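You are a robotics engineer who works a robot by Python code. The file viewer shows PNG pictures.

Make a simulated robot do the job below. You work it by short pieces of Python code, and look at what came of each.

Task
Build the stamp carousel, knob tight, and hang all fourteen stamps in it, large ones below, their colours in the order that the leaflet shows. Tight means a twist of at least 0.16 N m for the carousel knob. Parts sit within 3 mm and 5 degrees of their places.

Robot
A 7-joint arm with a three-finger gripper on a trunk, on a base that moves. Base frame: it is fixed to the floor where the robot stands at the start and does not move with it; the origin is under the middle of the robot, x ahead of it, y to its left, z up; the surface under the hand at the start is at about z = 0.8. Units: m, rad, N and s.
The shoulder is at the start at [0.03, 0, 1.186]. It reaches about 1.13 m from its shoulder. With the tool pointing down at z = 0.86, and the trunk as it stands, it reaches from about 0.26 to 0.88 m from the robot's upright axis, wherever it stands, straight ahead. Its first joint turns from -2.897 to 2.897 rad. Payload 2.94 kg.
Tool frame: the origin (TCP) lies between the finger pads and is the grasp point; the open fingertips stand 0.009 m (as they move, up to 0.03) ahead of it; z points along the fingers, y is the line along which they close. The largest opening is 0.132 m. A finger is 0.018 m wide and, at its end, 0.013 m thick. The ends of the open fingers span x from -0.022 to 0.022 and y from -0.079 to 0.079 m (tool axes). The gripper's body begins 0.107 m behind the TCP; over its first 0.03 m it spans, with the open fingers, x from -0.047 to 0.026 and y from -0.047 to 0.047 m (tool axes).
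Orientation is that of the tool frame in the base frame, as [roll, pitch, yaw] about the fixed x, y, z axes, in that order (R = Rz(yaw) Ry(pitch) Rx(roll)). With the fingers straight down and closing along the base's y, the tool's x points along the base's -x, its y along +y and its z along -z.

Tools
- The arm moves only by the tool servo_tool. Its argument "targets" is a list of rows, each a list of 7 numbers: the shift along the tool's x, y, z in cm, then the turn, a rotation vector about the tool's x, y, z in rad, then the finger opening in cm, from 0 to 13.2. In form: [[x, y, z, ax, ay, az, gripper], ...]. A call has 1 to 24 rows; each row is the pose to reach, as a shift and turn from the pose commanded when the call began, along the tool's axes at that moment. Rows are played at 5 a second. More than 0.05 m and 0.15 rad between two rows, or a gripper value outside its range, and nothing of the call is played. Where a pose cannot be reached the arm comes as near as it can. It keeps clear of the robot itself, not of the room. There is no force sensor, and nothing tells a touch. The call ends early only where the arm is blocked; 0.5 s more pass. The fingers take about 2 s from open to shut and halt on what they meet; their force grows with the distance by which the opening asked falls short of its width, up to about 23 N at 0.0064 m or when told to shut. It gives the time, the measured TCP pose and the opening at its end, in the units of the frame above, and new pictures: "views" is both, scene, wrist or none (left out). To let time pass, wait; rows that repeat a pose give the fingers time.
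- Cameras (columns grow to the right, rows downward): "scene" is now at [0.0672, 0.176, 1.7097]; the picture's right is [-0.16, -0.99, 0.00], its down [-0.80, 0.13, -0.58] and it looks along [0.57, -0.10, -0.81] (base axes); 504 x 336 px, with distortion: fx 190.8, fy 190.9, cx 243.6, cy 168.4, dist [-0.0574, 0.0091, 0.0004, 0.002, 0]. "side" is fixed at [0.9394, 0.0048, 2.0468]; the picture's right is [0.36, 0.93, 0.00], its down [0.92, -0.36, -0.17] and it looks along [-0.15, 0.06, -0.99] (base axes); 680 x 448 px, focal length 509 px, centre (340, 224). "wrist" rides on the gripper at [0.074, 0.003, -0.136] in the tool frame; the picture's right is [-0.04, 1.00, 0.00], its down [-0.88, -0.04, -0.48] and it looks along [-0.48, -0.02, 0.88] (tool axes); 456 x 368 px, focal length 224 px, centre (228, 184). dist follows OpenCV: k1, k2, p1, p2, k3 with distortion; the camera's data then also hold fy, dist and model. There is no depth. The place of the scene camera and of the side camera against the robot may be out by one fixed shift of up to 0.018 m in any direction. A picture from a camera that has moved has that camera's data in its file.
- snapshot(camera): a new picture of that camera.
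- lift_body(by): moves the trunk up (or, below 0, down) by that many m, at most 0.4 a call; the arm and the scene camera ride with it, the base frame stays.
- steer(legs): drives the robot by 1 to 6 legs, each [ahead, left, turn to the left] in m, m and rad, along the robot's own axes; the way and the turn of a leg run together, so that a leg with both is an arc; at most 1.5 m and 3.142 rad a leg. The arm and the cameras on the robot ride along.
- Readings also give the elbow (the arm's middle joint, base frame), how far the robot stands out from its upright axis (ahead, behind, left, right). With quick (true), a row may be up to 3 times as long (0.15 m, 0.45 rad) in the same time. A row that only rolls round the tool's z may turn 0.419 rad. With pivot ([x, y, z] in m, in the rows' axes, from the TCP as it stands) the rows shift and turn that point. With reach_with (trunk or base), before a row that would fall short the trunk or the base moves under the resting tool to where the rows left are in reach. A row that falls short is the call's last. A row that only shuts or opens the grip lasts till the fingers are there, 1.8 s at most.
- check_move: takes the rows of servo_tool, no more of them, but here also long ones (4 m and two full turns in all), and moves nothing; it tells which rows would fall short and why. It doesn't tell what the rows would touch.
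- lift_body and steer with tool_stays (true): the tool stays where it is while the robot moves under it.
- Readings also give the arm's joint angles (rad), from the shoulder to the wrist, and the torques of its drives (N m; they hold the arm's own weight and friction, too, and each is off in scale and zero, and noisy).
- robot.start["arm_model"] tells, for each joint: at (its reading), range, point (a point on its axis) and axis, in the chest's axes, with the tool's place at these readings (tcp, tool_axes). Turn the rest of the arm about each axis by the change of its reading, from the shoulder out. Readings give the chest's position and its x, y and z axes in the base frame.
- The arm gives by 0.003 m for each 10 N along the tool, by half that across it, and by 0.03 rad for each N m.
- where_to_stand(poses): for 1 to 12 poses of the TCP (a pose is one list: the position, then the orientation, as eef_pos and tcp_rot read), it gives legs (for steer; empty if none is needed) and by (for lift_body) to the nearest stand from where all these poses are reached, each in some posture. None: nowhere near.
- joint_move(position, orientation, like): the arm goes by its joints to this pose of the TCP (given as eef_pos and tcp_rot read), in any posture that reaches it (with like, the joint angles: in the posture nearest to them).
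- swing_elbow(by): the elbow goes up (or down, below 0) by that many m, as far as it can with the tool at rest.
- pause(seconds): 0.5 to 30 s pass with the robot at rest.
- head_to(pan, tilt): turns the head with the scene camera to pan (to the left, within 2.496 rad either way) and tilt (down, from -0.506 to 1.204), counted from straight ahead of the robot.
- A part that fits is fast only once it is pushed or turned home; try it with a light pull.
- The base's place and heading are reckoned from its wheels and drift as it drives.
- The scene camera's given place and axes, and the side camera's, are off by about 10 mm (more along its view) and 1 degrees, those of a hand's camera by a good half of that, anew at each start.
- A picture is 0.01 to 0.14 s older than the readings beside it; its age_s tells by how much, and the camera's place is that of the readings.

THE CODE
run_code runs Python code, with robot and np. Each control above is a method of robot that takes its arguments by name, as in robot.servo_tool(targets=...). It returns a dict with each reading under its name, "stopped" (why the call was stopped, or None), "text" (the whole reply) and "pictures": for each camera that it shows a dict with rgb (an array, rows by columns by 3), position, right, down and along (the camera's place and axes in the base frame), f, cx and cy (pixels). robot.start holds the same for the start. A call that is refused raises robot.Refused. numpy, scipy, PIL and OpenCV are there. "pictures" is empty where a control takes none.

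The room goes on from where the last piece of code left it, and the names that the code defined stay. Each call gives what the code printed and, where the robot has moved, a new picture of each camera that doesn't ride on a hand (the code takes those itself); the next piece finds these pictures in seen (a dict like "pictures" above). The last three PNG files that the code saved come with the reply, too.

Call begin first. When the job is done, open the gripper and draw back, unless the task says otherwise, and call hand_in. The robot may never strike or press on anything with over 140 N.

Request:
begin()

```text
The code runs in /workdir/runs/start0.
clock: 0.0
eef_pos: [0.4951, -0.0451, 1.074]
tcp_rot: [3.141, -0.003, -3.141]
grip_width: 0.1319
joint angles: [0.099, 0.007, 0.426, 1.887, 0.0, 0.819, -0.099]
joint torques: [0.08, -21.47, -20.63, -10.83, 0.01, 0.21, -0.19]
elbow: [0.1628, -0.0138, 1.5959]
trunk travel left (down, up): [-0.25, 0.29]
robot x, y, heading: [0.0008, -0.0013, -0.001]
stands out: [0.552, 0.27, 0.275, 0.27]
chest position: [0.0045, 0.0001, 1.1856]
chest axes: [[1.0, 0.0, -0.0036], [0.0, 1.0, -0.0006], [0.0036, 0.0006, 1.0]]
head pan, tilt: [-0.164, 0.946]
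at 0 s; pictures: scene, side
```

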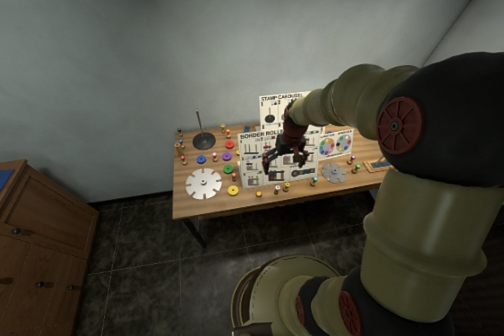

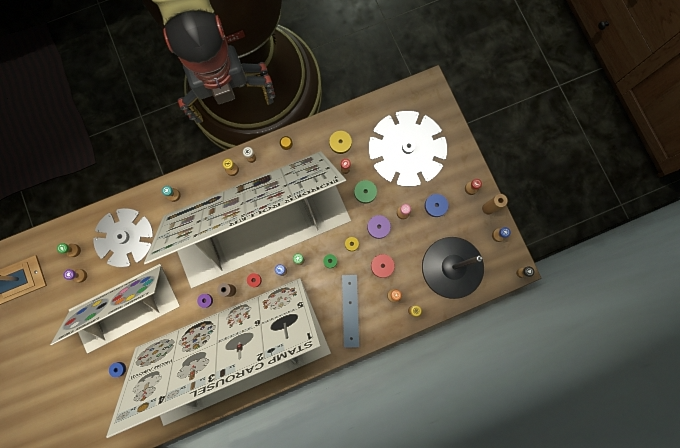

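```python
import cv2, json
from PIL import Image
print(robot.start.keys())
print(robot.start['text'])
print(robot.start['arm_model'])
def save(name, rgb, s=2, box=None):
    im=Image.fromarray(np.asarray(rgb).astype(np.uint8))
    if box: im=im.crop(box)
    im=im.resize((int(im.width*s),int(im.height*s)),Image.LANCZOS)
    im.save(name)
r=robot.snapshot(camera='wrist')
print(r['text'])
for k,v in r['pictures']['wrist'].items():
    if k!='rgb': print(k,v)
save('w.png',r['pictures']['wrist']['rgb'],2)
save('side.png',robot.start['pictures']['side']['rgb'],2.5)
save('scene.png',robot.start['pictures']['scene']['rgb'],5,(160,80,400,230))
```

```text
dict_keys(['stopped', 'text', 'clock', 'eef_pos', 'tcp_rot', 'grip_width', 'joint angles', 'joint torques', 'elbow', 'trunk travel left (down, up)', 'robot x, y, heading', 'stands out', 'chest position', 'chest axes', 'head pan, tilt', 'pictures', 'arm_model'])
clock: 0.0
eef_pos: [0.4951, -0.0451, 1.074]
tcp_rot: [3.141, -0.003, -3.141]
grip_width: 0.1319
joint angles: [0.099, 0.007, 0.426, 1.887, 0.0, 0.819, -0.099]
joint torques: [0.08, -21.47, -20.63, -10.83, 0.01, 0.21, -0.19]
elbow: [0.1628, -0.0138, 1.5959]
trunk travel left (down, up): [-0.25, 0.29]
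robot x, y, heading: [0.0008, -0.0013, -0.001]
stands out: [0.552, 0.27, 0.275, 0.27]
chest position: [0.0045, 0.0001, 1.1856]
chest axes: [[1.0, 0.0, -0.0036], [0.0, 1.0, -0.0006], [0.0036, 0.0006, 1.0]]
head pan, tilt: [-0.164, 0.946]
{'at': [0.09879, 0.0075, 0.42656, 1.88635, 0.00017, 0.81856, -0.09913], 'range': [[-2.86234, 2.86234], [-1.46608, 2.05949], [-0.45379, 1.65806], [0.03491, 2.56563], [-2.86234, 2.86234], [-2.00713, 2.00713], [-3.00197, 3.00197]], 'point': [[0.0264, -0.0007, -0.1768], [0.0258, -0.0008, 0.0012], [0.0266, -0.0011, 0.2248], [0.1571, -0.0142, 0.4106], [0.2817, -0.0265, 0.3514], [0.4868, -0.0467, 0.1609], [0.4872, -0.0466, 0.0909]], 'axis': [[0.0036, 0.0006, -1.0], [0.0987, 0.9951, 0.001], [0.0987, 0.9951, 0.001], [0.0987, 0.9951, 0.001], [0.7307, -0.0718, -0.6789], [0.0989, 0.9951, 0.0012], [0.0062, 0.0006, -1.0]], 'slides': [False, False, False, False, False, False, False], 'tcp': [0.4884, -0.0465, -0.1071], 'tool_axes': [[-1.0, -0.0001, -0.0062], [-0.0001, 1.0, 0.0006], [0.0062, 0.0006, -1.0]]}
taken
position [ 0.4225 -0.0432  1.2094]
right [ 4.420e-02  9.991e-01 -4.000e-04]
down [ 0.8796 -0.0387  0.4742]
along [ 0.4737 -0.0212 -0.8805]
f 224.1
cx 228.0
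cy 184.0
age_s 0.105
at 0 s; pictures: w.png, side.png, scene.png
```

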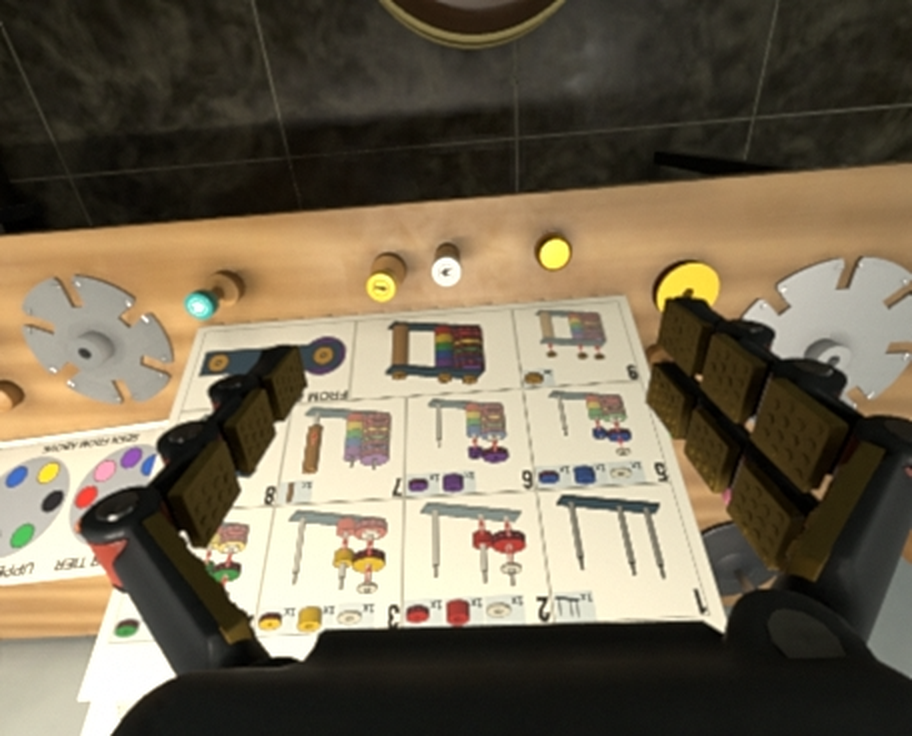

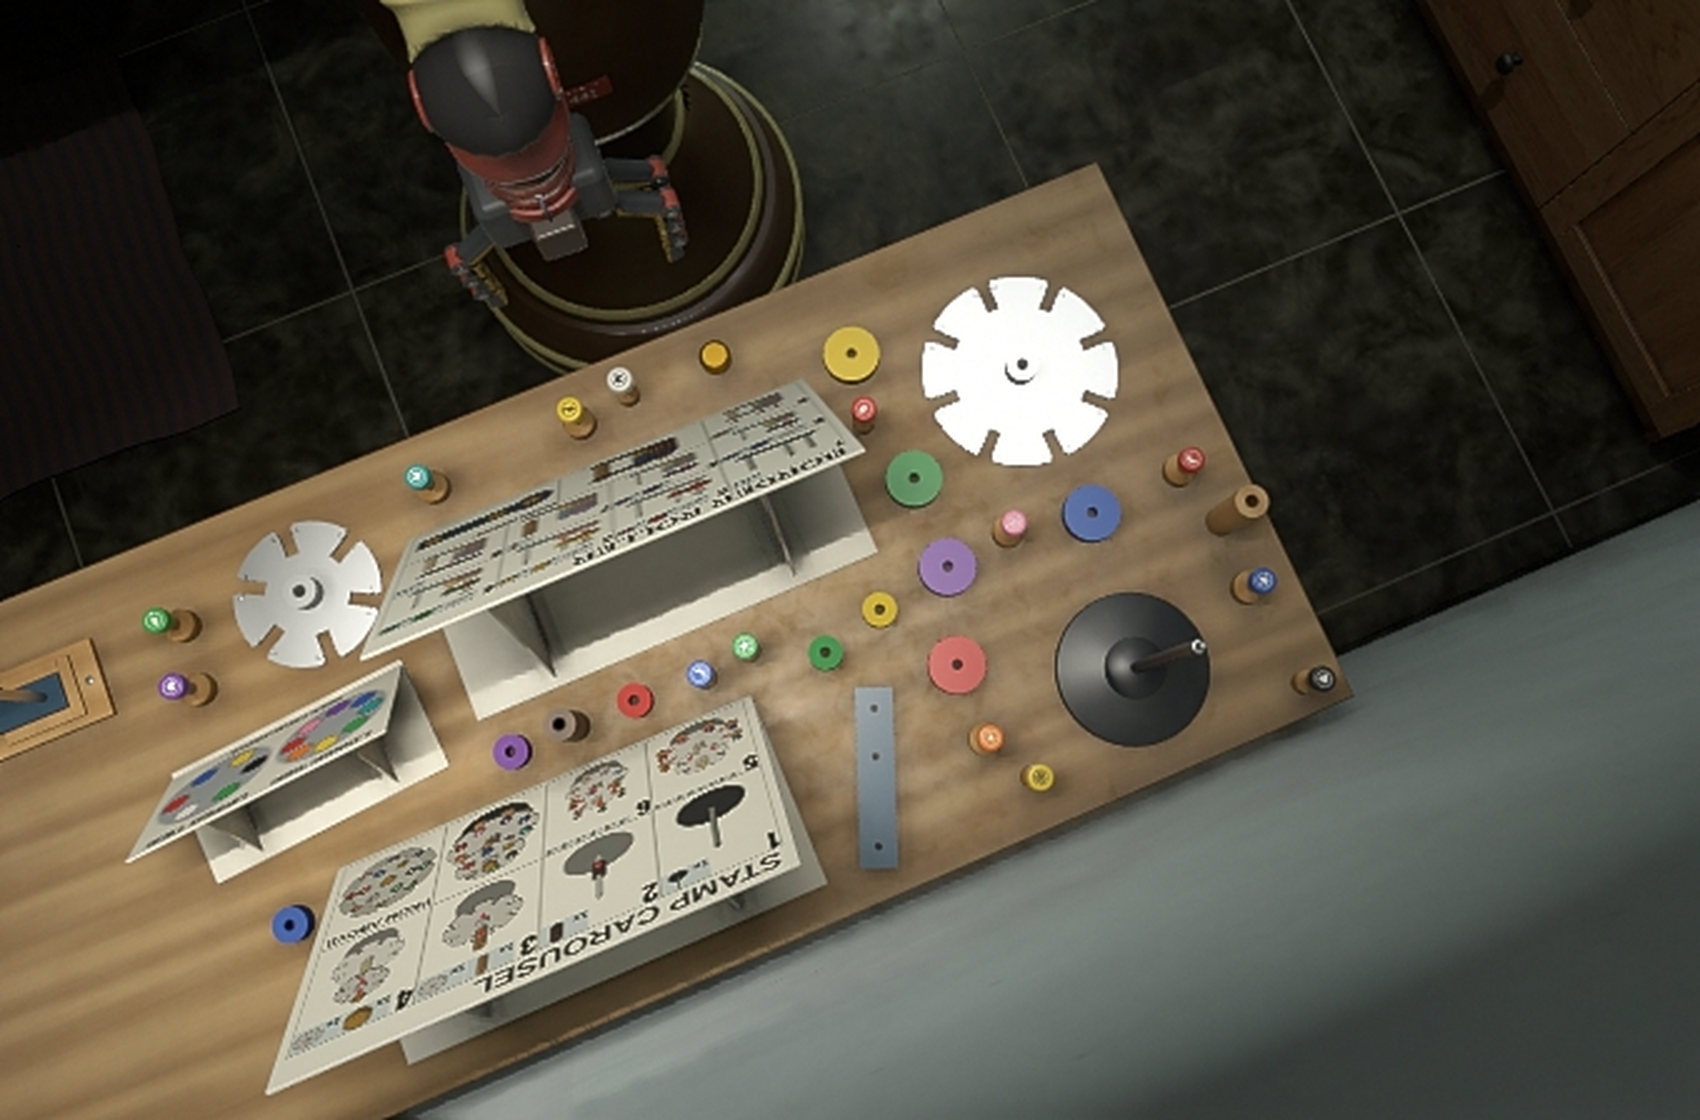

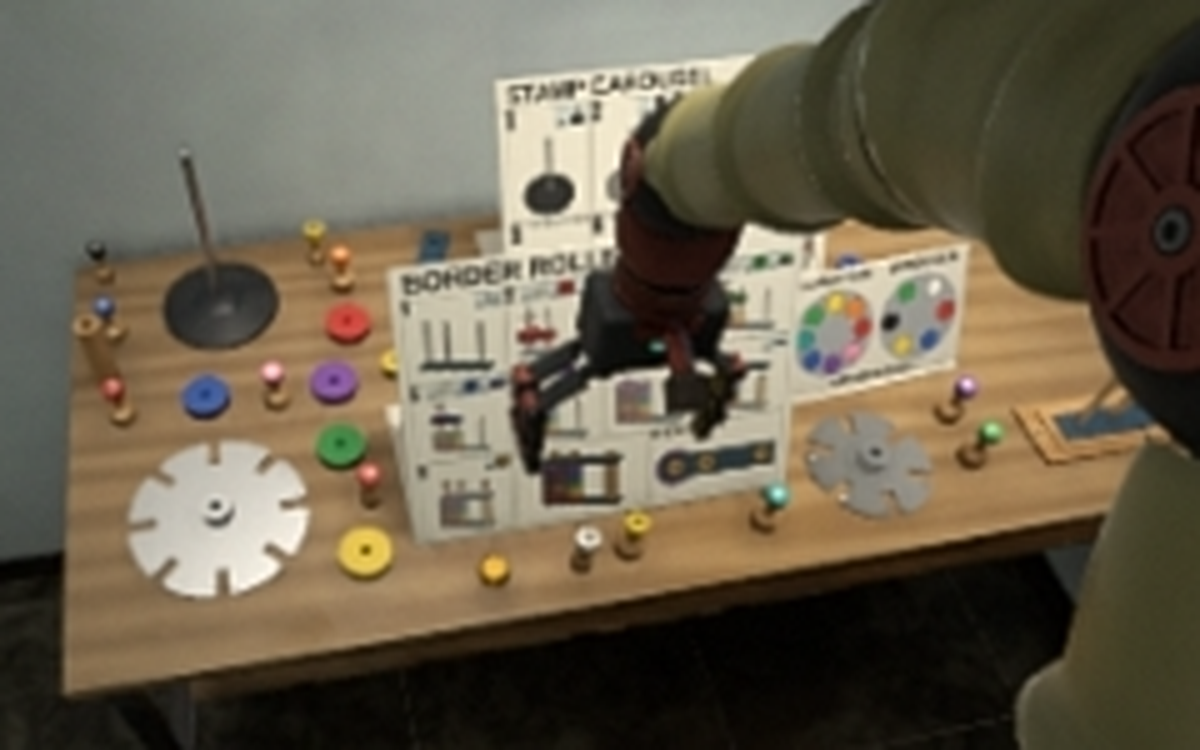

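```python
from scipy.spatial.transform import Rotation as Rot
import time
np.set_printoptions(precision=4,suppress=True,linewidth=160)
def ray(p,u,v):
    f=p['f']; fy=p.get('fy',f)
    if p.get('dist') is not None:
        K=np.array([[f,0,p['cx']],[0,fy,p['cy']],[0,0,1.]])
        x,y=cv2.undistortPoints(np.array([[[u,v]]],float),K,np.array(p['dist'],float))[0,0]
    else:
        x,y=(u-p['cx'])/f,(v-p['cy'])/fy
    d=np.array(p['right'])*x+np.array(p['down'])*y+np.array(p['along'])
    return np.array(p['position'],float),d/np.linalg.norm(d)
def onz(p,u,v,z):
    o,d=ray(p,u,v); return o+d*(z-o[2])/d[2]
def proj(p,X):
    X=np.atleast_2d(X)-np.array(p['position'])
    c=np.stack([X@np.array(p['right']),X@np.array(p['down']),X@np.array(p['along'])],1)
    f=p['f']; fy=p.get('fy',f)
    if p.get('dist') is not None:
        K=np.array([[f,0,p['cx']],[0,fy,p['cy']],[0,0,1.]])
        return cv2.projectPoints(c,np.zeros(3),np.zeros(3),K,np.array(p['dist'],float))[0][:,0]
    return np.stack([p['cx']+f*c[:,0]/c[:,2],p['cy']+fy*c[:,1]/c[:,2]],1)
def tri(obs):
    A=np.zeros((3,3));b=np.zeros(3);rs=[]
    for p,u,v in obs:
        o,d=ray(p,u,v);M=np.eye(3)-np.outer(d,d);A+=M;b+=M@o;rs.append((o,M))
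    X=np.linalg.solve(A,b)
    return X,[round(float(np.linalg.norm(M@(X-o))),4) for o,M in rs]
S0=robot.start['pictures']['side'];C0=robot.start['pictures']['scene'];W0=r['pictures']['wrist']
print({k:v for k,v in S0.items() if k!='rgb'});print({k:v for k,v in C0.items() if k!='rgb'})
def sd(u,v): return (S0,u/2.5,v/2.5)
def sc(u,v): return (C0,160+u/5,80+v/5)
pts={'tablecorner_near':[sd(1096,163),sc(65,695)],'tablecorner_far':[sd(1353,697),sc(77,268)],
'posttop':[sd(1198,647),sc(185,153)],'base':[sd(1133,668),sc(220,303)],'bigdisc hub':[sd(1022,365),sc(216,507)],
'smalldisc hub':[sd(299,591),sc(875,452)],'BR top L':[sd(864,452),sc(390,270)],'BR bot L':[sd(802,379),sc(417,542)],
'SC top L':[sd(800,865),sc(497,80)],'col top R':[sd(126,861),sc(968,243)],'knob':[sd(714,355),sc(494,567)],
'white':[sd(619,379),sc(588,538)],'yellowL':[sd(569,410),sc(637,522)],'tube':[sd(1251,501),sc(88,324)],'black':[sd(1322,678),sc(96,248)]}
for k,o in pts.items(): print(k,*tri(o))
for k,(u,v) in {'BR top R':(361,658),'SC top R':(266,1092)}.items(): print(k,onz(S0,u/2.5,v/2.5,1.05))
```

```text
{'position': array([0.9394, 0.0048, 2.0468]), 'right': array([0.3609, 0.9326, 0.    ]), 'down': array([ 0.9196, -0.3559, -0.1662]), 'along': array([-0.155 ,  0.06  , -0.9861]), 'f': 509.3, 'cx': 340.0, 'cy': 224.0, 'age_s': 0.121}
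{'position': array([0.0672, 0.176 , 1.7097]), 'right': array([-0.1635, -0.9865,  0.0012]), 'down': array([-0.8024,  0.1322, -0.582 ]), 'along': array([ 0.574 , -0.0961, -0.8132]), 'f': 190.8, 'cx': 243.6, 'cy': 168.4, 'fy': 190.9, 'dist': array([-0.0574,  0.0091,  0.0004,  0.002 ,  0.    ]), 'model': 'radial', 'age_s': 0.116}
tablecorner_near [0.452  0.4622 0.8222] [0.0027, 0.0027]
tablecorner_far [1.0442 0.4748 0.8276] [0.0035, 0.0035]
posttop [0.9455 0.2885 1.0616] [0.0032, 0.0032]
base [0.9429 0.2888 0.832 ] [0.0039, 0.0039]
bigdisc hub [0.6299 0.3031 0.844 ] [0.0027, 0.0027]
smalldisc hub [ 0.5853 -0.4288  0.8383] [0.0036, 0.0036]
BR top L [0.711  0.0999 1.0809] [0.0048, 0.0048]
BR bot L [0.5606 0.0972 0.8306] [0.0029, 0.0029]
SC top L [ 0.9859 -0.0596  1.085 ] [0.0065, 0.0065]
col top R [ 0.7841 -0.5949  0.9479] [0.0052, 0.0052]
knob [0.5109 0.025  0.8447] [0.0021, 0.0021]
white [ 0.5114 -0.0689  0.8761] [0.0025, 0.0025]
yellowL [ 0.5224 -0.1238  0.8741] [0.0026, 0.0026]
tube [0.8431 0.4255 0.925 ] [0.0035, 0.0035]
black [1.0134 0.4335 0.8847] [0.0035, 0.0035]
BR top R [ 0.717  -0.3201  1.05  ]
SC top R [ 0.9996 -0.4829  1.05  ]
at 0 s; pictures: none, as the robot has not moved
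```

```python
def RM(rpy): return Rot.from_euler('xyz',rpy).as_matrix()
def RPY(R): return Rot.from_matrix(R).as_euler('xyz')
def Rz(a): return Rot.from_rotvec([0,0,a]).as_matrix()
def Ry(a): return Rot.from_rotvec([0,a,0]).as_matrix()
def Rx(a): return Rot.from_rotvec([a,0,0]).as_matrix()
RD=np.diag([-1.,1,-1])
D=np.radians
def ori(yaw=0,tilt=0,roll=0):
    # tool pointing down, tilted 'tilt' deg toward heading 'yaw' deg; roll about own z
    return Rz(D(yaw))@Ry(-D(tilt))@RD@Rz(D(roll))
class St: pass
G=St(); G.last=robot.start; G.p=np.array(robot.start['eef_pos'],float); G.R=RM(robot.start['tcp_rot']); G.g=13.2
def meas(): return np.array(G.last['eef_pos'],float),RM(G.last['tcp_rot'])
def sync():
    G.p,G.R=meas()
def upd(r):
    if 'eef_pos' in r: G.last=r
    return r
def status():
    l=G.last;p,R=meas()
    print('t',l['clock'],'p',p,'dp(mm)',((p-G.p)*1000).round(1),'dR(deg)',np.degrees(Rot.from_matrix(R@G.R.T).as_rotvec()).round(2),'grip',l['grip_width'],'\n  q',np.array(l['joint angles']).round(2),'tq',np.array(l['joint torques']).round(2),'base',l['robot x, y, heading'],'chest z',l['chest position'][2],'stop',l['stopped'])
def mkrows(poses,p0,R0):
    return [[*(R0.T@(p-p0)*100),*Rot.from_matrix(R0.T@R).as_rotvec(),g] for p,R,g in poses]
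def interp(p0,R0,p1,R1,g,step,astep):
    rv=Rot.from_matrix(R0.T@R1).as_rotvec()
    n=max(1,int(np.ceil(max(np.linalg.norm(p1-p0)/step,np.linalg.norm(rv)/astep)-1e-9)))
    return [(p0+(p1-p0)*i/n,R0@Rot.from_rotvec(rv*i/n).as_matrix(),g) for i in range(1,n+1)]
def play(poses,views=None,**kw):
    r=None
    while poses:
        n=min(24,len(poses))
        # keep rotation from call start below ~2.8 rad
        while n>1 and max(np.linalg.norm(Rot.from_matrix(G.R.T@x[1]).as_rotvec()) for x in poses[:n])>2.8: n-=1
        ch,poses=poses[:n],poses[n:]
        a=dict(targets=[[float(x) for x in row] for row in mkrows(ch,G.p,G.R)],**kw)
        if views and not poses: a['views']=views
        r=upd(robot.servo_tool(**a))
        G.g=ch[-1][2]
        if r['stopped']:
            print('STOPPED:',r['stopped']); sync(); raise RuntimeError('stopped: '+r['text'])
        G.p,G.R=ch[-1][0].copy(),ch[-1][1].copy()
    return r
def path(wps,step=0.04,astep=0.12,**kw):
    p,R,g=G.p,G.R,G.g;poses=[]
    for w in wps:
        p1=p if w[0] is None else np.array(w[0],float)
        R1=R if len(w)<2 or w[1] is None else w[1]
        g=g if len(w)<3 or w[2] is None else w[2]
        poses+=interp(p,R,p1,R1,g,step,astep);p,R=p1,R1
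    return play(poses,**kw)
def go(p=None,R=None,g=None,**kw): return path([(p,R,g)],**kw)
def rel(d,**kw): return go(G.p+np.array(d,float),**kw)
def grip(g,n=1): return play([(G.p,G.R,g)]*n)
def chk(wps):
    p,R=G.p,G.R;poses=[]
    for w in wps:
        p=p if w[0] is None else np.array(w[0],float); R=R if w[1] is None else w[1]; poses.append((p,R,G.g))
    r=robot.check_move(targets=[[float(x) for x in row] for row in mkrows(poses,G.p,G.R)]);print(r['text']);return r
PICS={}
def snap(name,cam='wrist',s=2,rot=False):
    r=robot.snapshot(camera=cam);p=dict(r['pictures'][cam]);p['tcp']=meas();PICS[name]=p
    if s: save(name+'.png',p['rgb'][::-1,::-1] if rot else p['rgb'],s)
    return p
CAMT=np.array([0.074,0.003,-0.136])
def tcp_for_cam(c,R): return np.array(c)-R@CAMT
go([0.495,-0.045,1.2]);status()
R1=ori(0,25)
p1=tcp_for_cam([0.68,-0.27,1.22],R1);print(p1)
chk([(p1+[0,0,0.05],R1),(p1,R1)])
```

```text
t 1.9 p [ 0.4963 -0.045   1.2029] dp(mm) [1.3 0.  2.9] dR(deg) [-0.13 -0.    0.  ] grip 0.1319 
  q [ 0.1  -0.07  0.3   1.8   0.    1.11 -0.1 ] tq [  0.03 -18.43 -20.14 -13.14   0.02   0.12  -0.1 ] base [0.0008, -0.0013, -0.001] chest z 1.1849 stop None
[ 0.8045 -0.273   1.128 ]
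every row is in reach
at 2 s; pictures: scene, side
```

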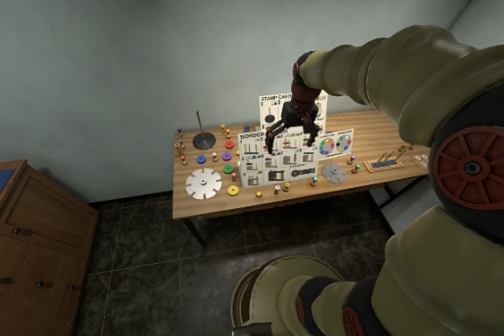

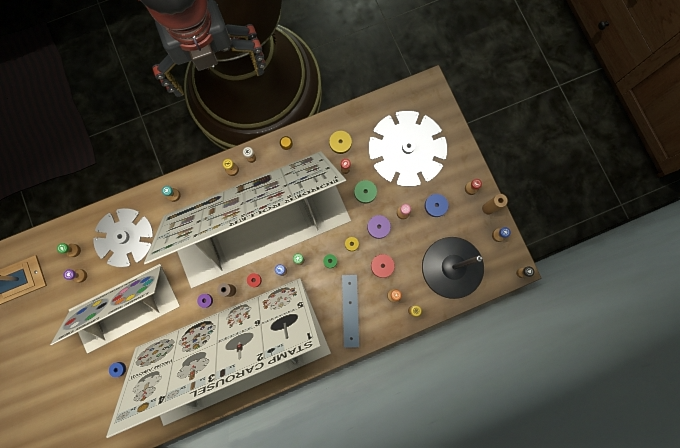

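```python
path([(p1+[0,0,0.06],R1),(p1+[0,0,0.0],R1)]);status()
snap('a1',s=3,rot=True)
```

```text
t 5.4 p [ 0.8055 -0.2738  1.1297] dp(mm) [ 1.  -0.8  1.7] dR(deg) [-0.13 -0.32 -0.1 ] grip 0.1319 
  q [ 0.39  0.56  0.26  1.14  0.24  0.78 -0.53] tq [ -0.07 -38.25 -28.43 -13.99   0.31  -0.57  -0.07] base [0.0008, -0.0013, -0.001] chest z 1.187 stop None
at 5 s; pictures: scene, side, a1.png
```

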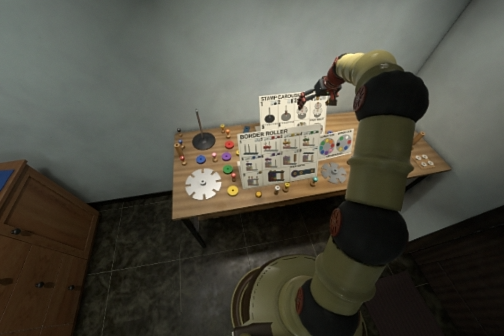

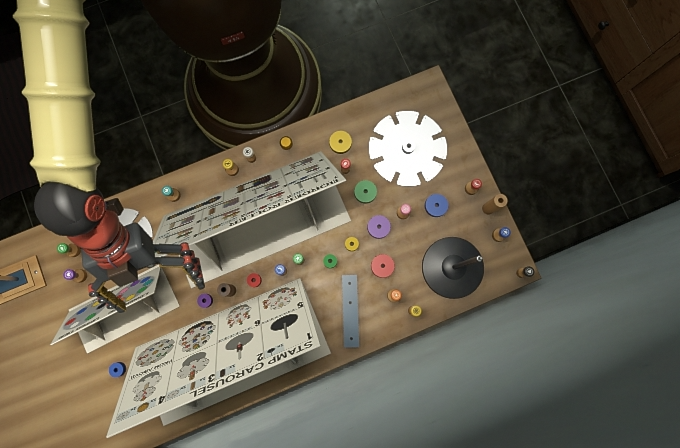

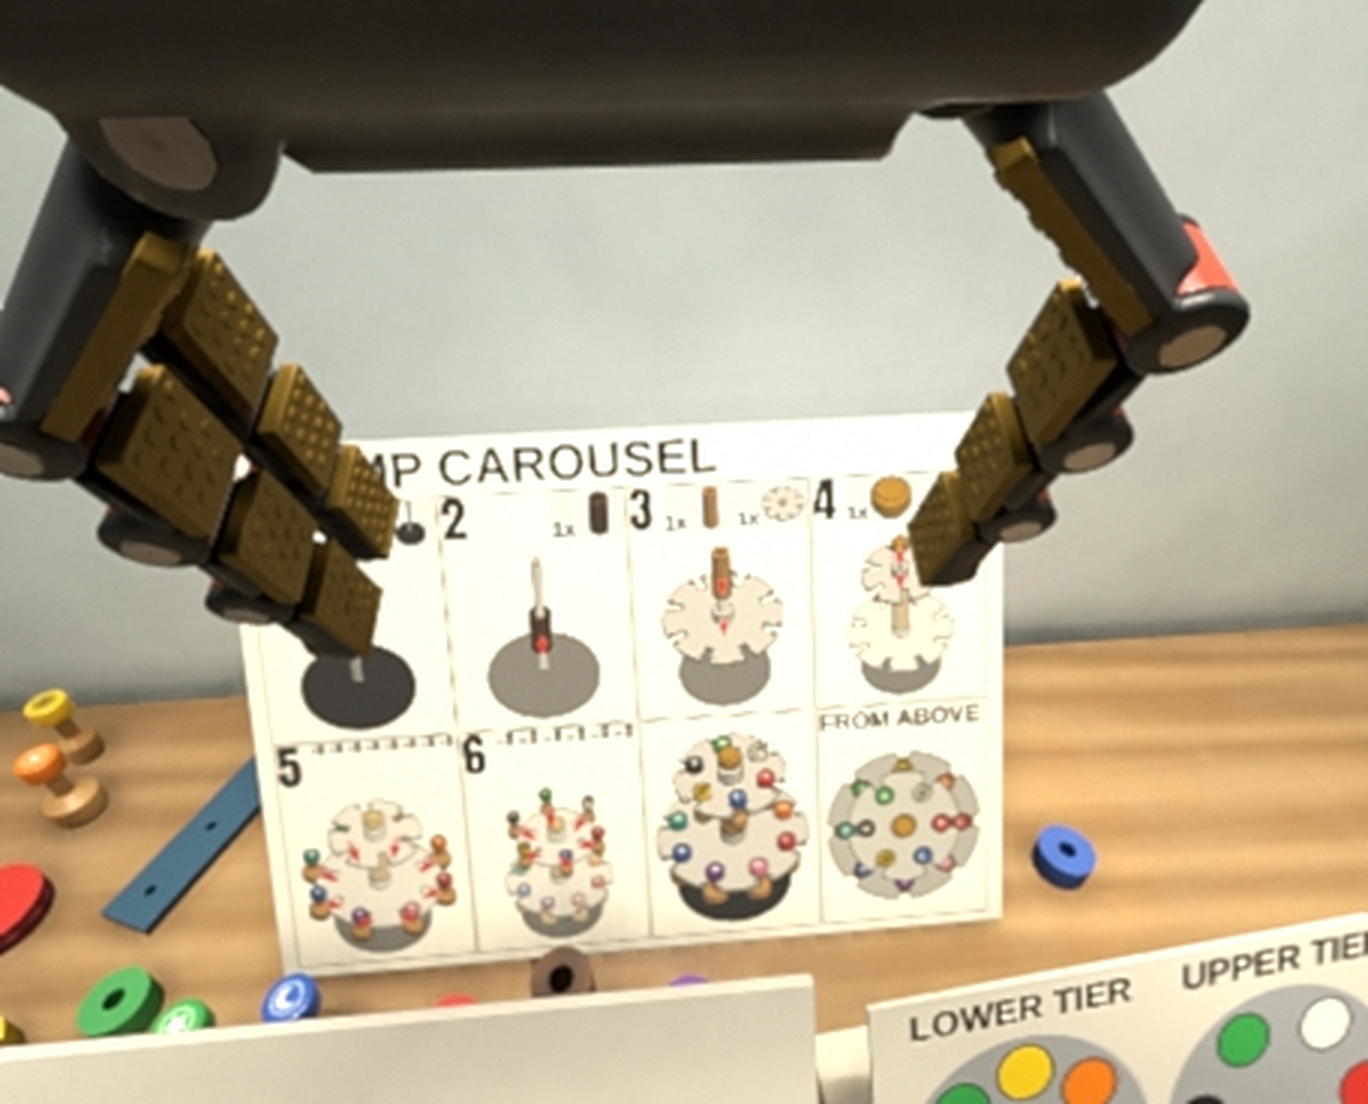

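```python
R2=ori(0,22)
go(tcp_for_cam([0.745,-0.31,1.16],R2),R2);status()
p=snap('a2',s=0)
save('a2.png',p['rgb'][::-1,::-1],4,(40,100,420,368))
go(tcp_for_cam([0.745,-0.20,1.16],R2),R2);status()
p=snap('a3',s=0)
save('a3.png',p['rgb'][::-1,::-1],4,(40,100,420,368))
rel([0,0,0.12])
R3=ori(-10,10)
go(tcp_for_cam([0.57,-0.47,1.28],R3),R3)
go(tcp_for_cam([0.57,-0.47,1.15],R3),R3);status()
p=snap('a4',s=3,rot=True)
```

```text
t 6.9 p [ 0.868  -0.3159  1.0616] dp(mm) [ 3.4 -2.9 -0. ] dR(deg) [-0.14  0.11  0.15] grip 0.1319 
  q [ 0.4   0.88  0.16  0.84  0.19  0.91 -0.5 ] tq [ -0.01 -45.7  -29.37 -13.84   0.38  -0.58  -0.11] base [0.0008, -0.0013, -0.001] chest z 1.1854 stop None
t 8.7 p [ 0.8637 -0.2027  1.0638] dp(mm) [-0.9  0.3  2.2] dR(deg) [ 0.14 -0.12  0.08] grip 0.1319 
  q [ 0.27  0.73  0.24  1.01  0.15  0.79 -0.36] tq [ -0.2  -42.07 -29.11 -13.63   0.22  -0.51  -0.1 ] base [0.0008, -0.0013, -0.001] chest z 1.1853 stop None
t 14.7 p [ 0.6632 -0.4924  1.028 ] dp(mm) [-1.3 -2.7 -0.9] dR(deg) [-0.09 -0.01 -0.13] grip 0.1319 
  q [ 0.69  0.74  0.26  1.01  0.1   0.97 -0.56] tq [  0.51 -41.25 -28.82 -13.36   0.14  -0.08  -0.07] base [0.0008, -0.0013, -0.001] chest z 1.1855 stop None
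at 15 s; pictures: scene, side, a2.png, a3.png, a4.png
```

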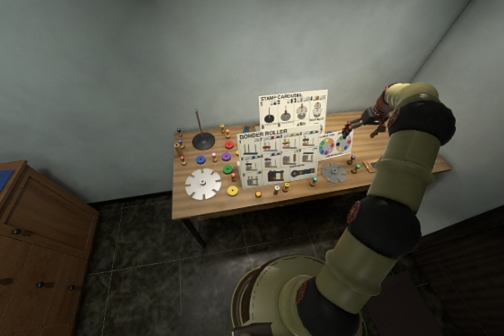

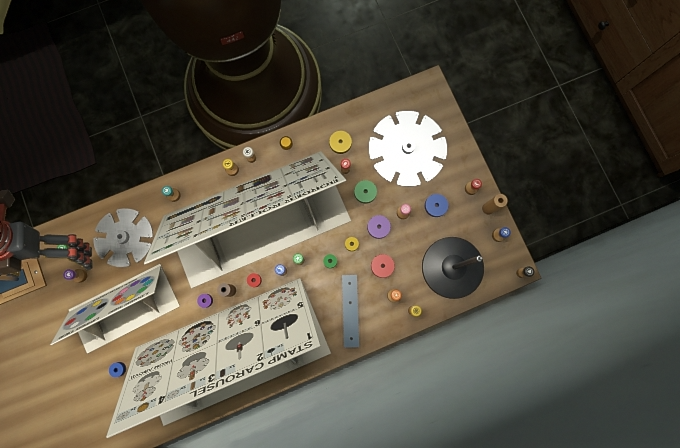

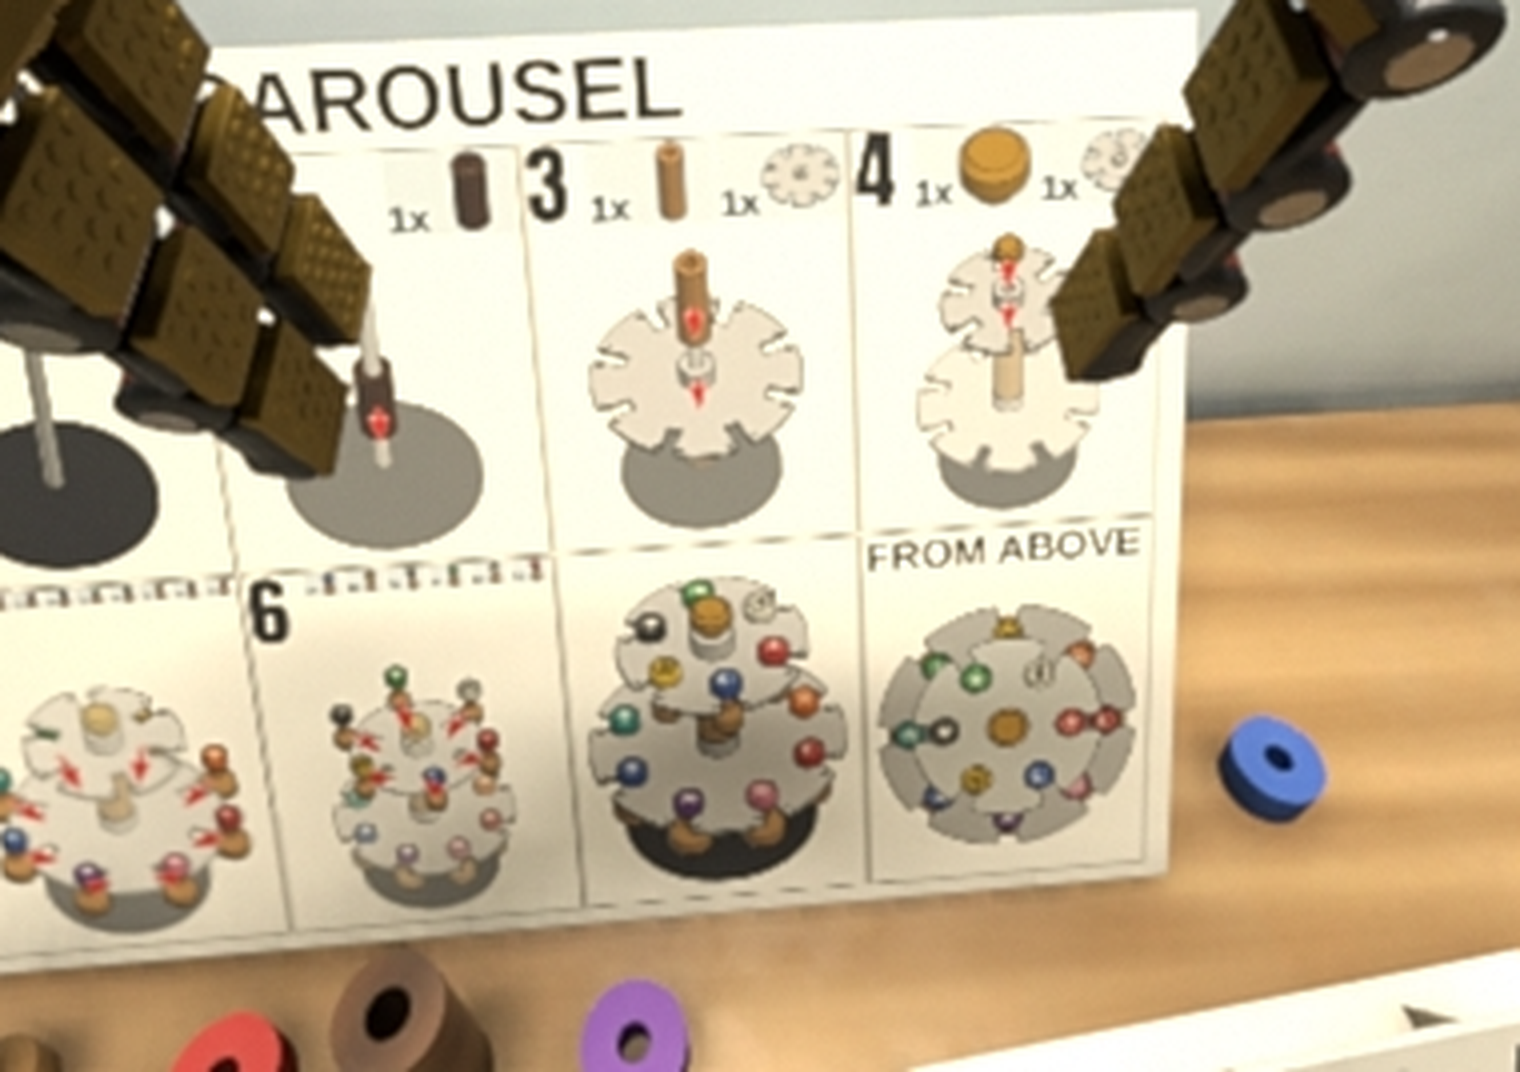

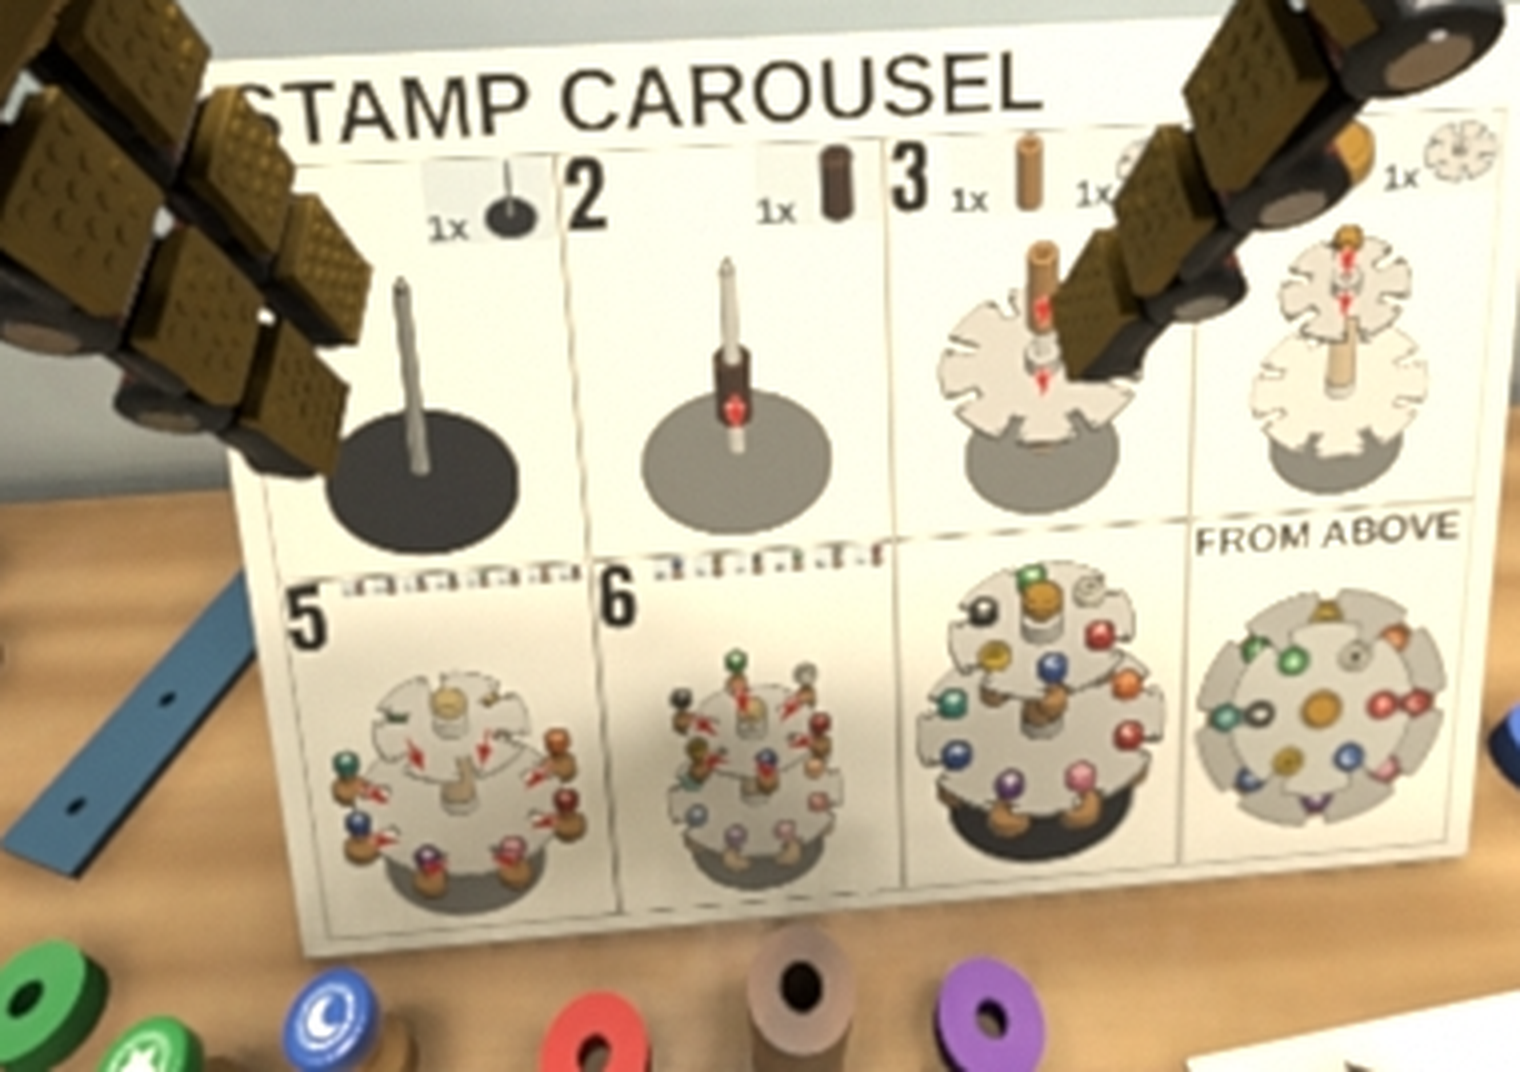

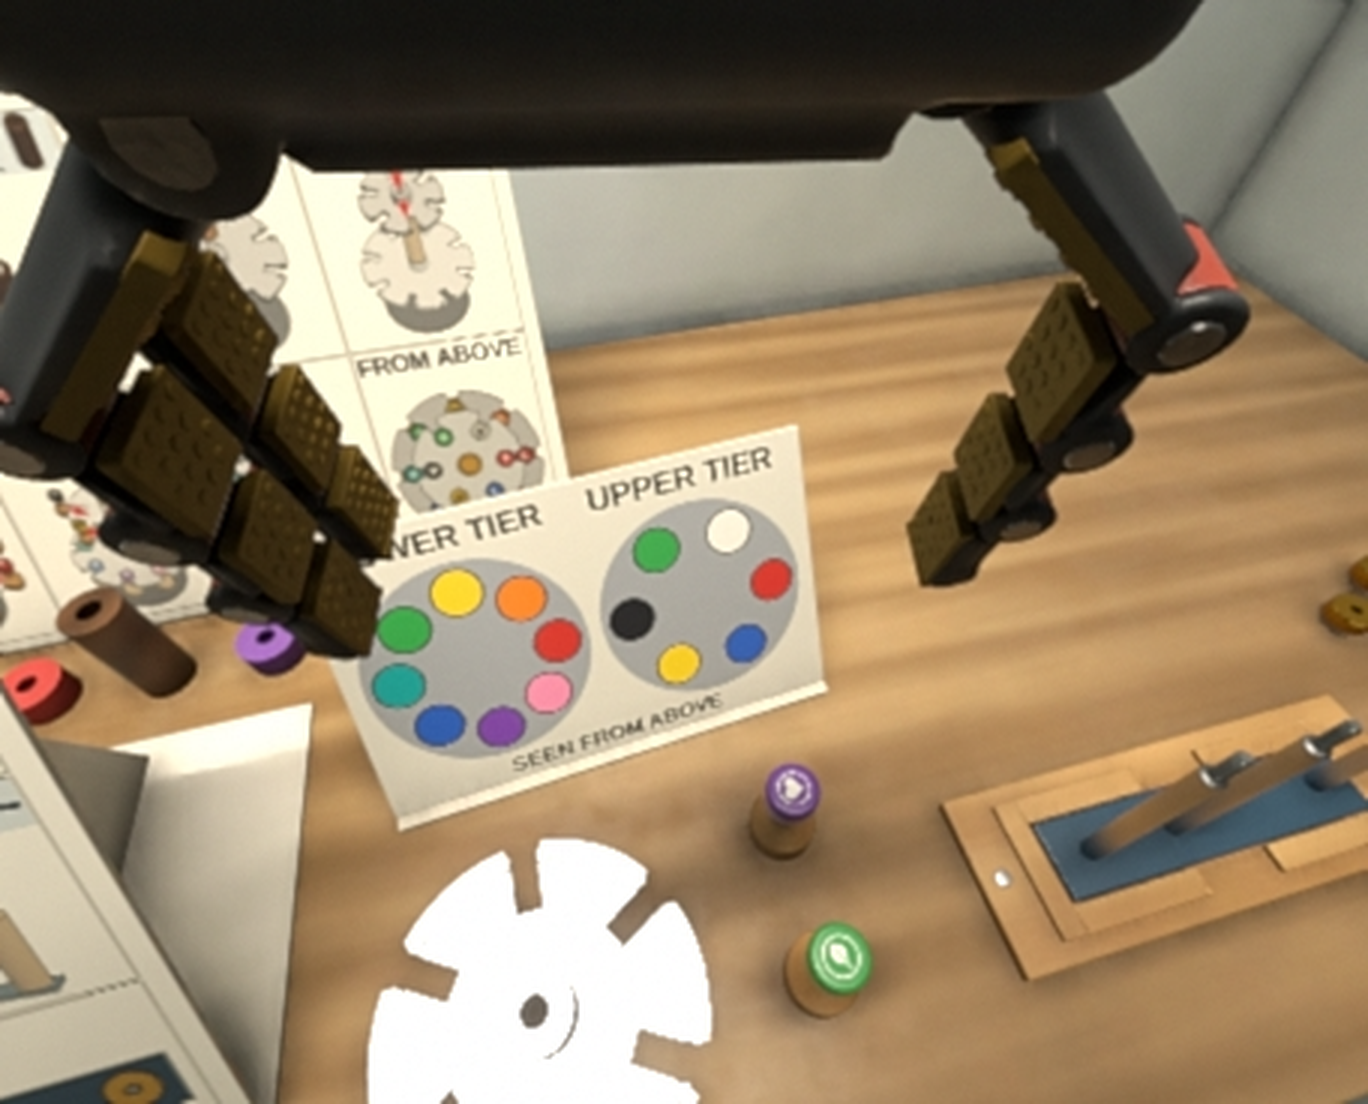

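```python
rel([0,0,0.17]);go([0.5,-0.1,1.22],ori(0,0));status()
for uv in [(1096,163),(580,370),(0,600),(1353,697),(420,1110)]: print(uv,onz(S0,uv[0]/2.5,uv[1]/2.5,0.815))
print('cabinet',onz(S0,1655/2.5,440/2.5,0.0),onz(S0,1420/2.5,0,0.0))
r=upd(robot.head_to(pan=0,tilt=1.2));save('h.png',r['pictures']['scene']['rgb'],2)
s=snap('s1','side',s=0)
d=np.abs(s['rgb'].astype(int)-S0['rgb'].astype(int)).sum(2);save('d.png',np.clip(d*2,0,255),1)
```

```text
t 19.6 p [ 0.4992 -0.0956  1.2226] dp(mm) [-0.8  4.4  2.6] dR(deg) [-0.44 -0.46 -0.09] grip 0.1319 
  q [ 0.2  -0.08  0.33  1.72 -0.    1.16 -0.2 ] tq [  0.39 -19.25 -20.82 -13.25   0.1    0.09  -0.16] base [0.0008, -0.0013, -0.001] chest z 1.1857 stop None
(1096, 163) [0.4489 0.4678 0.815 ]
(580, 370) [ 0.4669 -0.1037  0.815 ]
(0, 600) [ 0.4833 -0.7082  0.815 ]
(1353, 697) [1.0456 0.4835 0.815 ]
(420, 1110) [ 1.0795 -0.4711  0.815 ]
cabinet [0.9109 1.4457 0.    ] [0.0474 1.4262 0.    ]
at 21 s; pictures: scene, side, h.png, d.png
```

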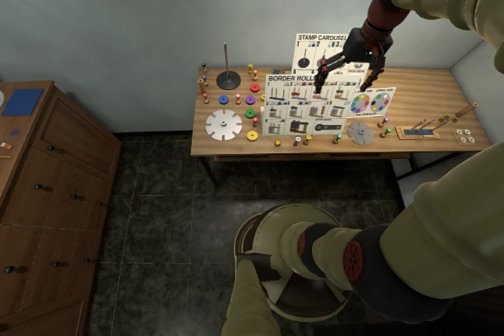

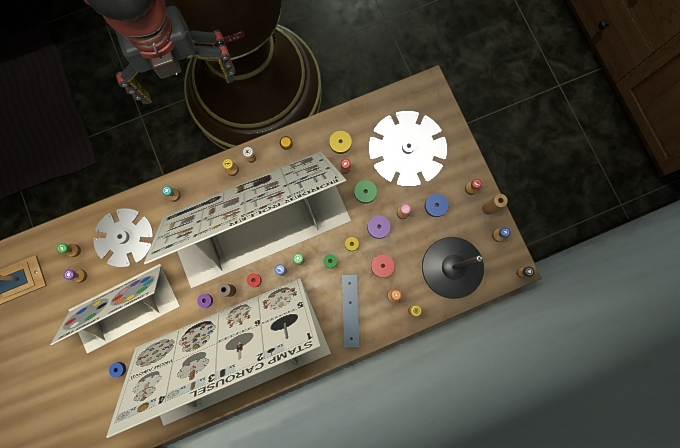

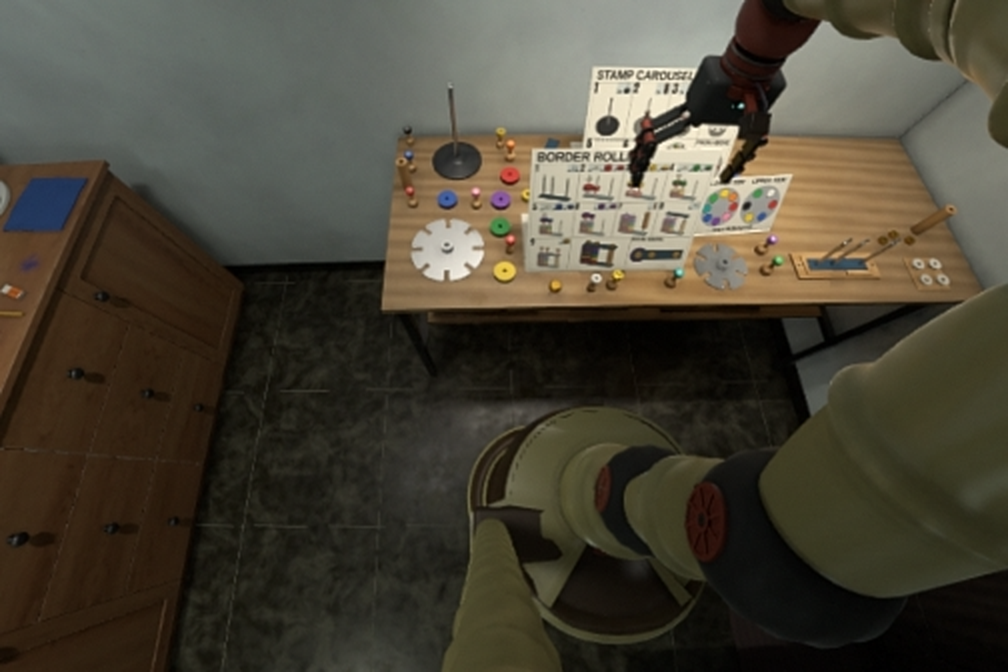

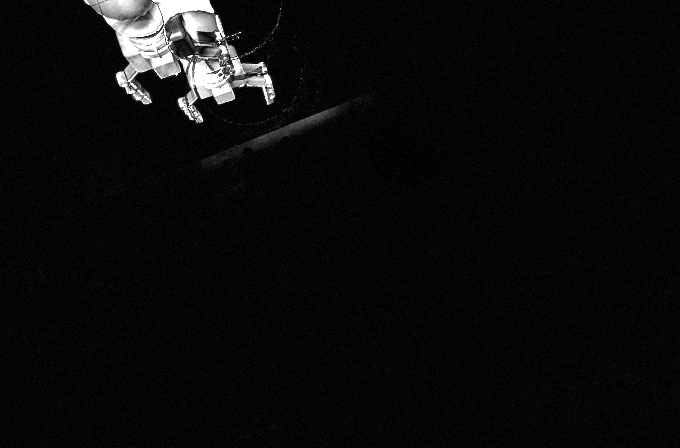

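```python
r=upd(robot.steer(legs=[[0.15,0.08,0]]));print(r['text']);sync()
r=upd(robot.pause(seconds=1));status()
for i in range(3):
    grip(13.2,2);status()
```

```text
clock: 22.6
eef_pos: [0.6473, -0.0178, 1.2244]
tcp_rot: [-3.142, 0.005, 3.138]
grip_width: 0.1319
joint angles: [0.208, -0.082, 0.326, 1.723, 0.0, 1.168, -0.206]
joint torques: [-0.06, -18.8, -20.57, -13.02, -0.03, 0.11, -0.16]
elbow: [0.2553, 0.0627, 1.6165]
trunk travel left (down, up): [-0.25, 0.29]
robot x, y, heading: [0.1514, 0.0796, -0.004]
stands out: [0.549, 0.295, 0.27, 0.27]
chest position: [0.1531, 0.0796, 1.1858]
chest axes: [[1.0, 0.0001, -0.0023], [-0.0001, 1.0, 0.0], [0.0023, 0.0, 1.0]]
head pan, tilt: [0.0, 1.197]
t 23.6 p [ 0.6503 -0.0169  1.2233] dp(mm) [ 3.   0.9 -1.1] dR(deg) [-0.11  0.06 -0.  ] grip 0.1319 
  q [ 0.21 -0.08  0.33  1.72  0.    1.17 -0.21] tq [  0.19 -20.67 -20.89 -12.77   0.05   0.14  -0.22] base [0.151, 0.0795, -0.004] chest z 1.1845 stop None
t 24.9 p [ 0.6491 -0.019   1.2217] dp(mm) [ 1.8 -1.2 -2.7] dR(deg) [0.   0.06 0.  ] grip 0.1319 
  q [ 0.21 -0.08  0.33  1.72  0.    1.17 -0.21] tq [ -0.28 -19.22 -20.93 -12.81   0.09   0.03  -0.15] base [0.151, 0.0795, -0.004] chest z 1.1846 stop None
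t 25.4 p [ 0.6491 -0.0187  1.2215] dp(mm) [ 1.8 -0.9 -2.9] dR(deg) [-0.11  0.06 -0.  ] grip 0.1319 
  q [ 0.21 -0.08  0.33  1.72  0.    1.17 -0.21] tq [  0.14 -19.75 -20.73 -12.9    0.05   0.11  -0.13] base [0.151, 0.0795, -0.004] chest z 1.1846 stop None
t 25.9 p [ 0.6491 -0.0188  1.2215] dp(mm) [ 1.8 -1.  -2.9] dR(deg) [-0.11  0.06 -0.  ] grip 0.1319 
  q [ 0.21 -0.08  0.33  1.72  0.    1.17 -0.21] tq [  0.15 -19.51 -20.44 -13.06   0.04   0.18  -0.15] base [0.151, 0.0795, -0.004] chest z 1.1846 stop None
at 26 s; pictures: scene, side
```

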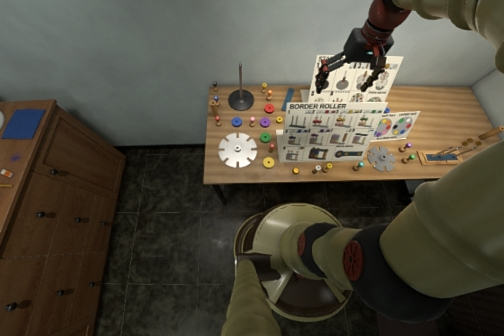

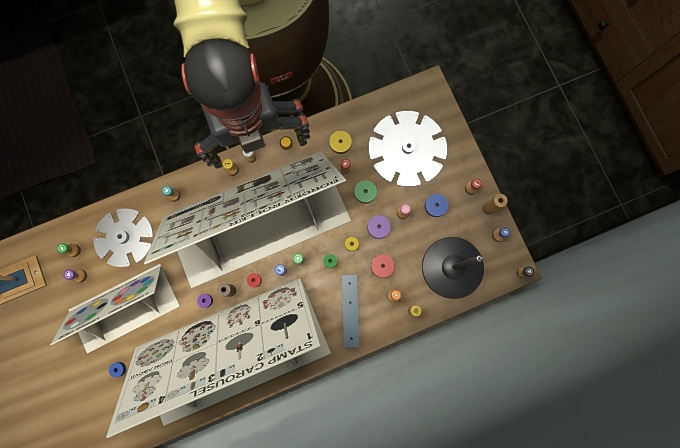

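```python
def wait(s=0.8): return upd(robot.pause(seconds=s))
def fine(p=None,R=None,tol=0.0004,atol=0.2,n=3,w=0.7):
    p=G.p.copy() if p is None else np.array(p,float); R=G.R.copy() if R is None else R
    if np.linalg.norm(p-G.p)>1e-6 or np.linalg.norm(R-G.R)>1e-6: go(p,R)
    for i in range(n+1):
        wait(w); pm,Rm=meas()
        e=np.linalg.norm(pm-p); a=np.degrees(np.linalg.norm(Rot.from_matrix(Rm@R.T).as_rotvec()))
        if (e<tol and a<atol) or i==n: break
        sync(); go(p,R)
    return e,a
sync()
def look(name,target,yaw,tilt,dist,roll=0,s=0,zmin=1.12):
    R=ori(yaw,tilt,roll); ax=R@np.array([-0.3,0,0.954])
    c=np.array(target)-ax*dist; p=tcp_for_cam(c,R)
    p[2]=max(p[2],zmin)
    go(p,R); wait(1.2); return snap(name,s=s)
go([0.65,0.25,1.22],ori(0,0));print(fine());status()
T=[0.72,0.22,0.83]
k=0
for yaw,tilt,dist in [(0,0,0.45),(30,0,0.45),(60,0,0.45),(90,-10,0.45),(45,-20,0.45),(0,-20,0.45),(-40,-15,0.45),(-80,-5,0.45),(-45,10,0.45),(0,15,0.48)]:
    look('c%d'%k,T,yaw,tilt,dist,zmin=1.14);k+=1;print(k,G.p,np.array(G.last['joint angles']).round(2))
def sheet(name,names,cols=3,s=1,rot=True):
    ims=[PICS[n]['rgb'][::-1,::-1] if rot else PICS[n]['rgb'] for n in names]
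    while len(ims)%cols: ims.append(np.zeros_like(ims[0]))
    save(name,np.vstack([np.hstack(ims[i:i+cols]) for i in range(0,len(ims),cols)]),s)
sheet('sheet.png',['c%d'%i for i in range(10)],4,0.9)
```

```text
(np.float64(0.0005385164807134529), np.float64(0.37144547736928735))
t 33.0 p [0.6497 0.2504 1.2198] dp(mm) [-0.3  0.4 -0.2] dR(deg) [ 0.32  0.11 -0.15] grip 0.1319 
  q [-0.34 -0.03  0.33  1.67  0.    1.17  0.34] tq [ -0.02 -20.97 -21.62 -12.83   0.05   0.08  -0.13] base [0.151, 0.0795, -0.004] chest z 1.1851 stop None
1 [0.659 0.217 1.14 ] [-0.28 -0.01  0.41  1.74 -0.    1.    0.28]
2 [0.6687 0.1869 1.14  ] [-0.22 -0.01  0.41  1.74 -0.    1.   -0.31]
3 [0.6921 0.1657 1.14  ] [-0.16  0.04  0.4   1.68  0.    1.01 -0.88]
4 [0.723  0.2109 1.14  ] [-0.31  0.16  0.37  1.56 -0.18  1.1  -1.17]
5 [0.7525 0.2483 1.14  ] [-0.35  0.45  0.28  1.26 -0.15  1.47 -0.39]
6 [0.763 0.217 1.14 ] [-0.2   0.48  0.27  1.22  0.06  1.51  0.19]
7 [0.7311 0.2068 1.14  ] [-0.13  0.26  0.35  1.45  0.2   1.26  0.75]
8 [0.7109 0.2541 1.14  ] [-0.28  0.12  0.38  1.6   0.1   1.03  1.62]
9 [0.6394 0.2964 1.14  ] [-0.52 -0.02  0.42  1.75 -0.21  0.95  1.42]
10 [0.5691 0.217  1.14  ] [-0.4  -0.35  0.45  2.1  -0.16  0.69  0.52]
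at 61 s; pictures: scene, side, sheet.png
```

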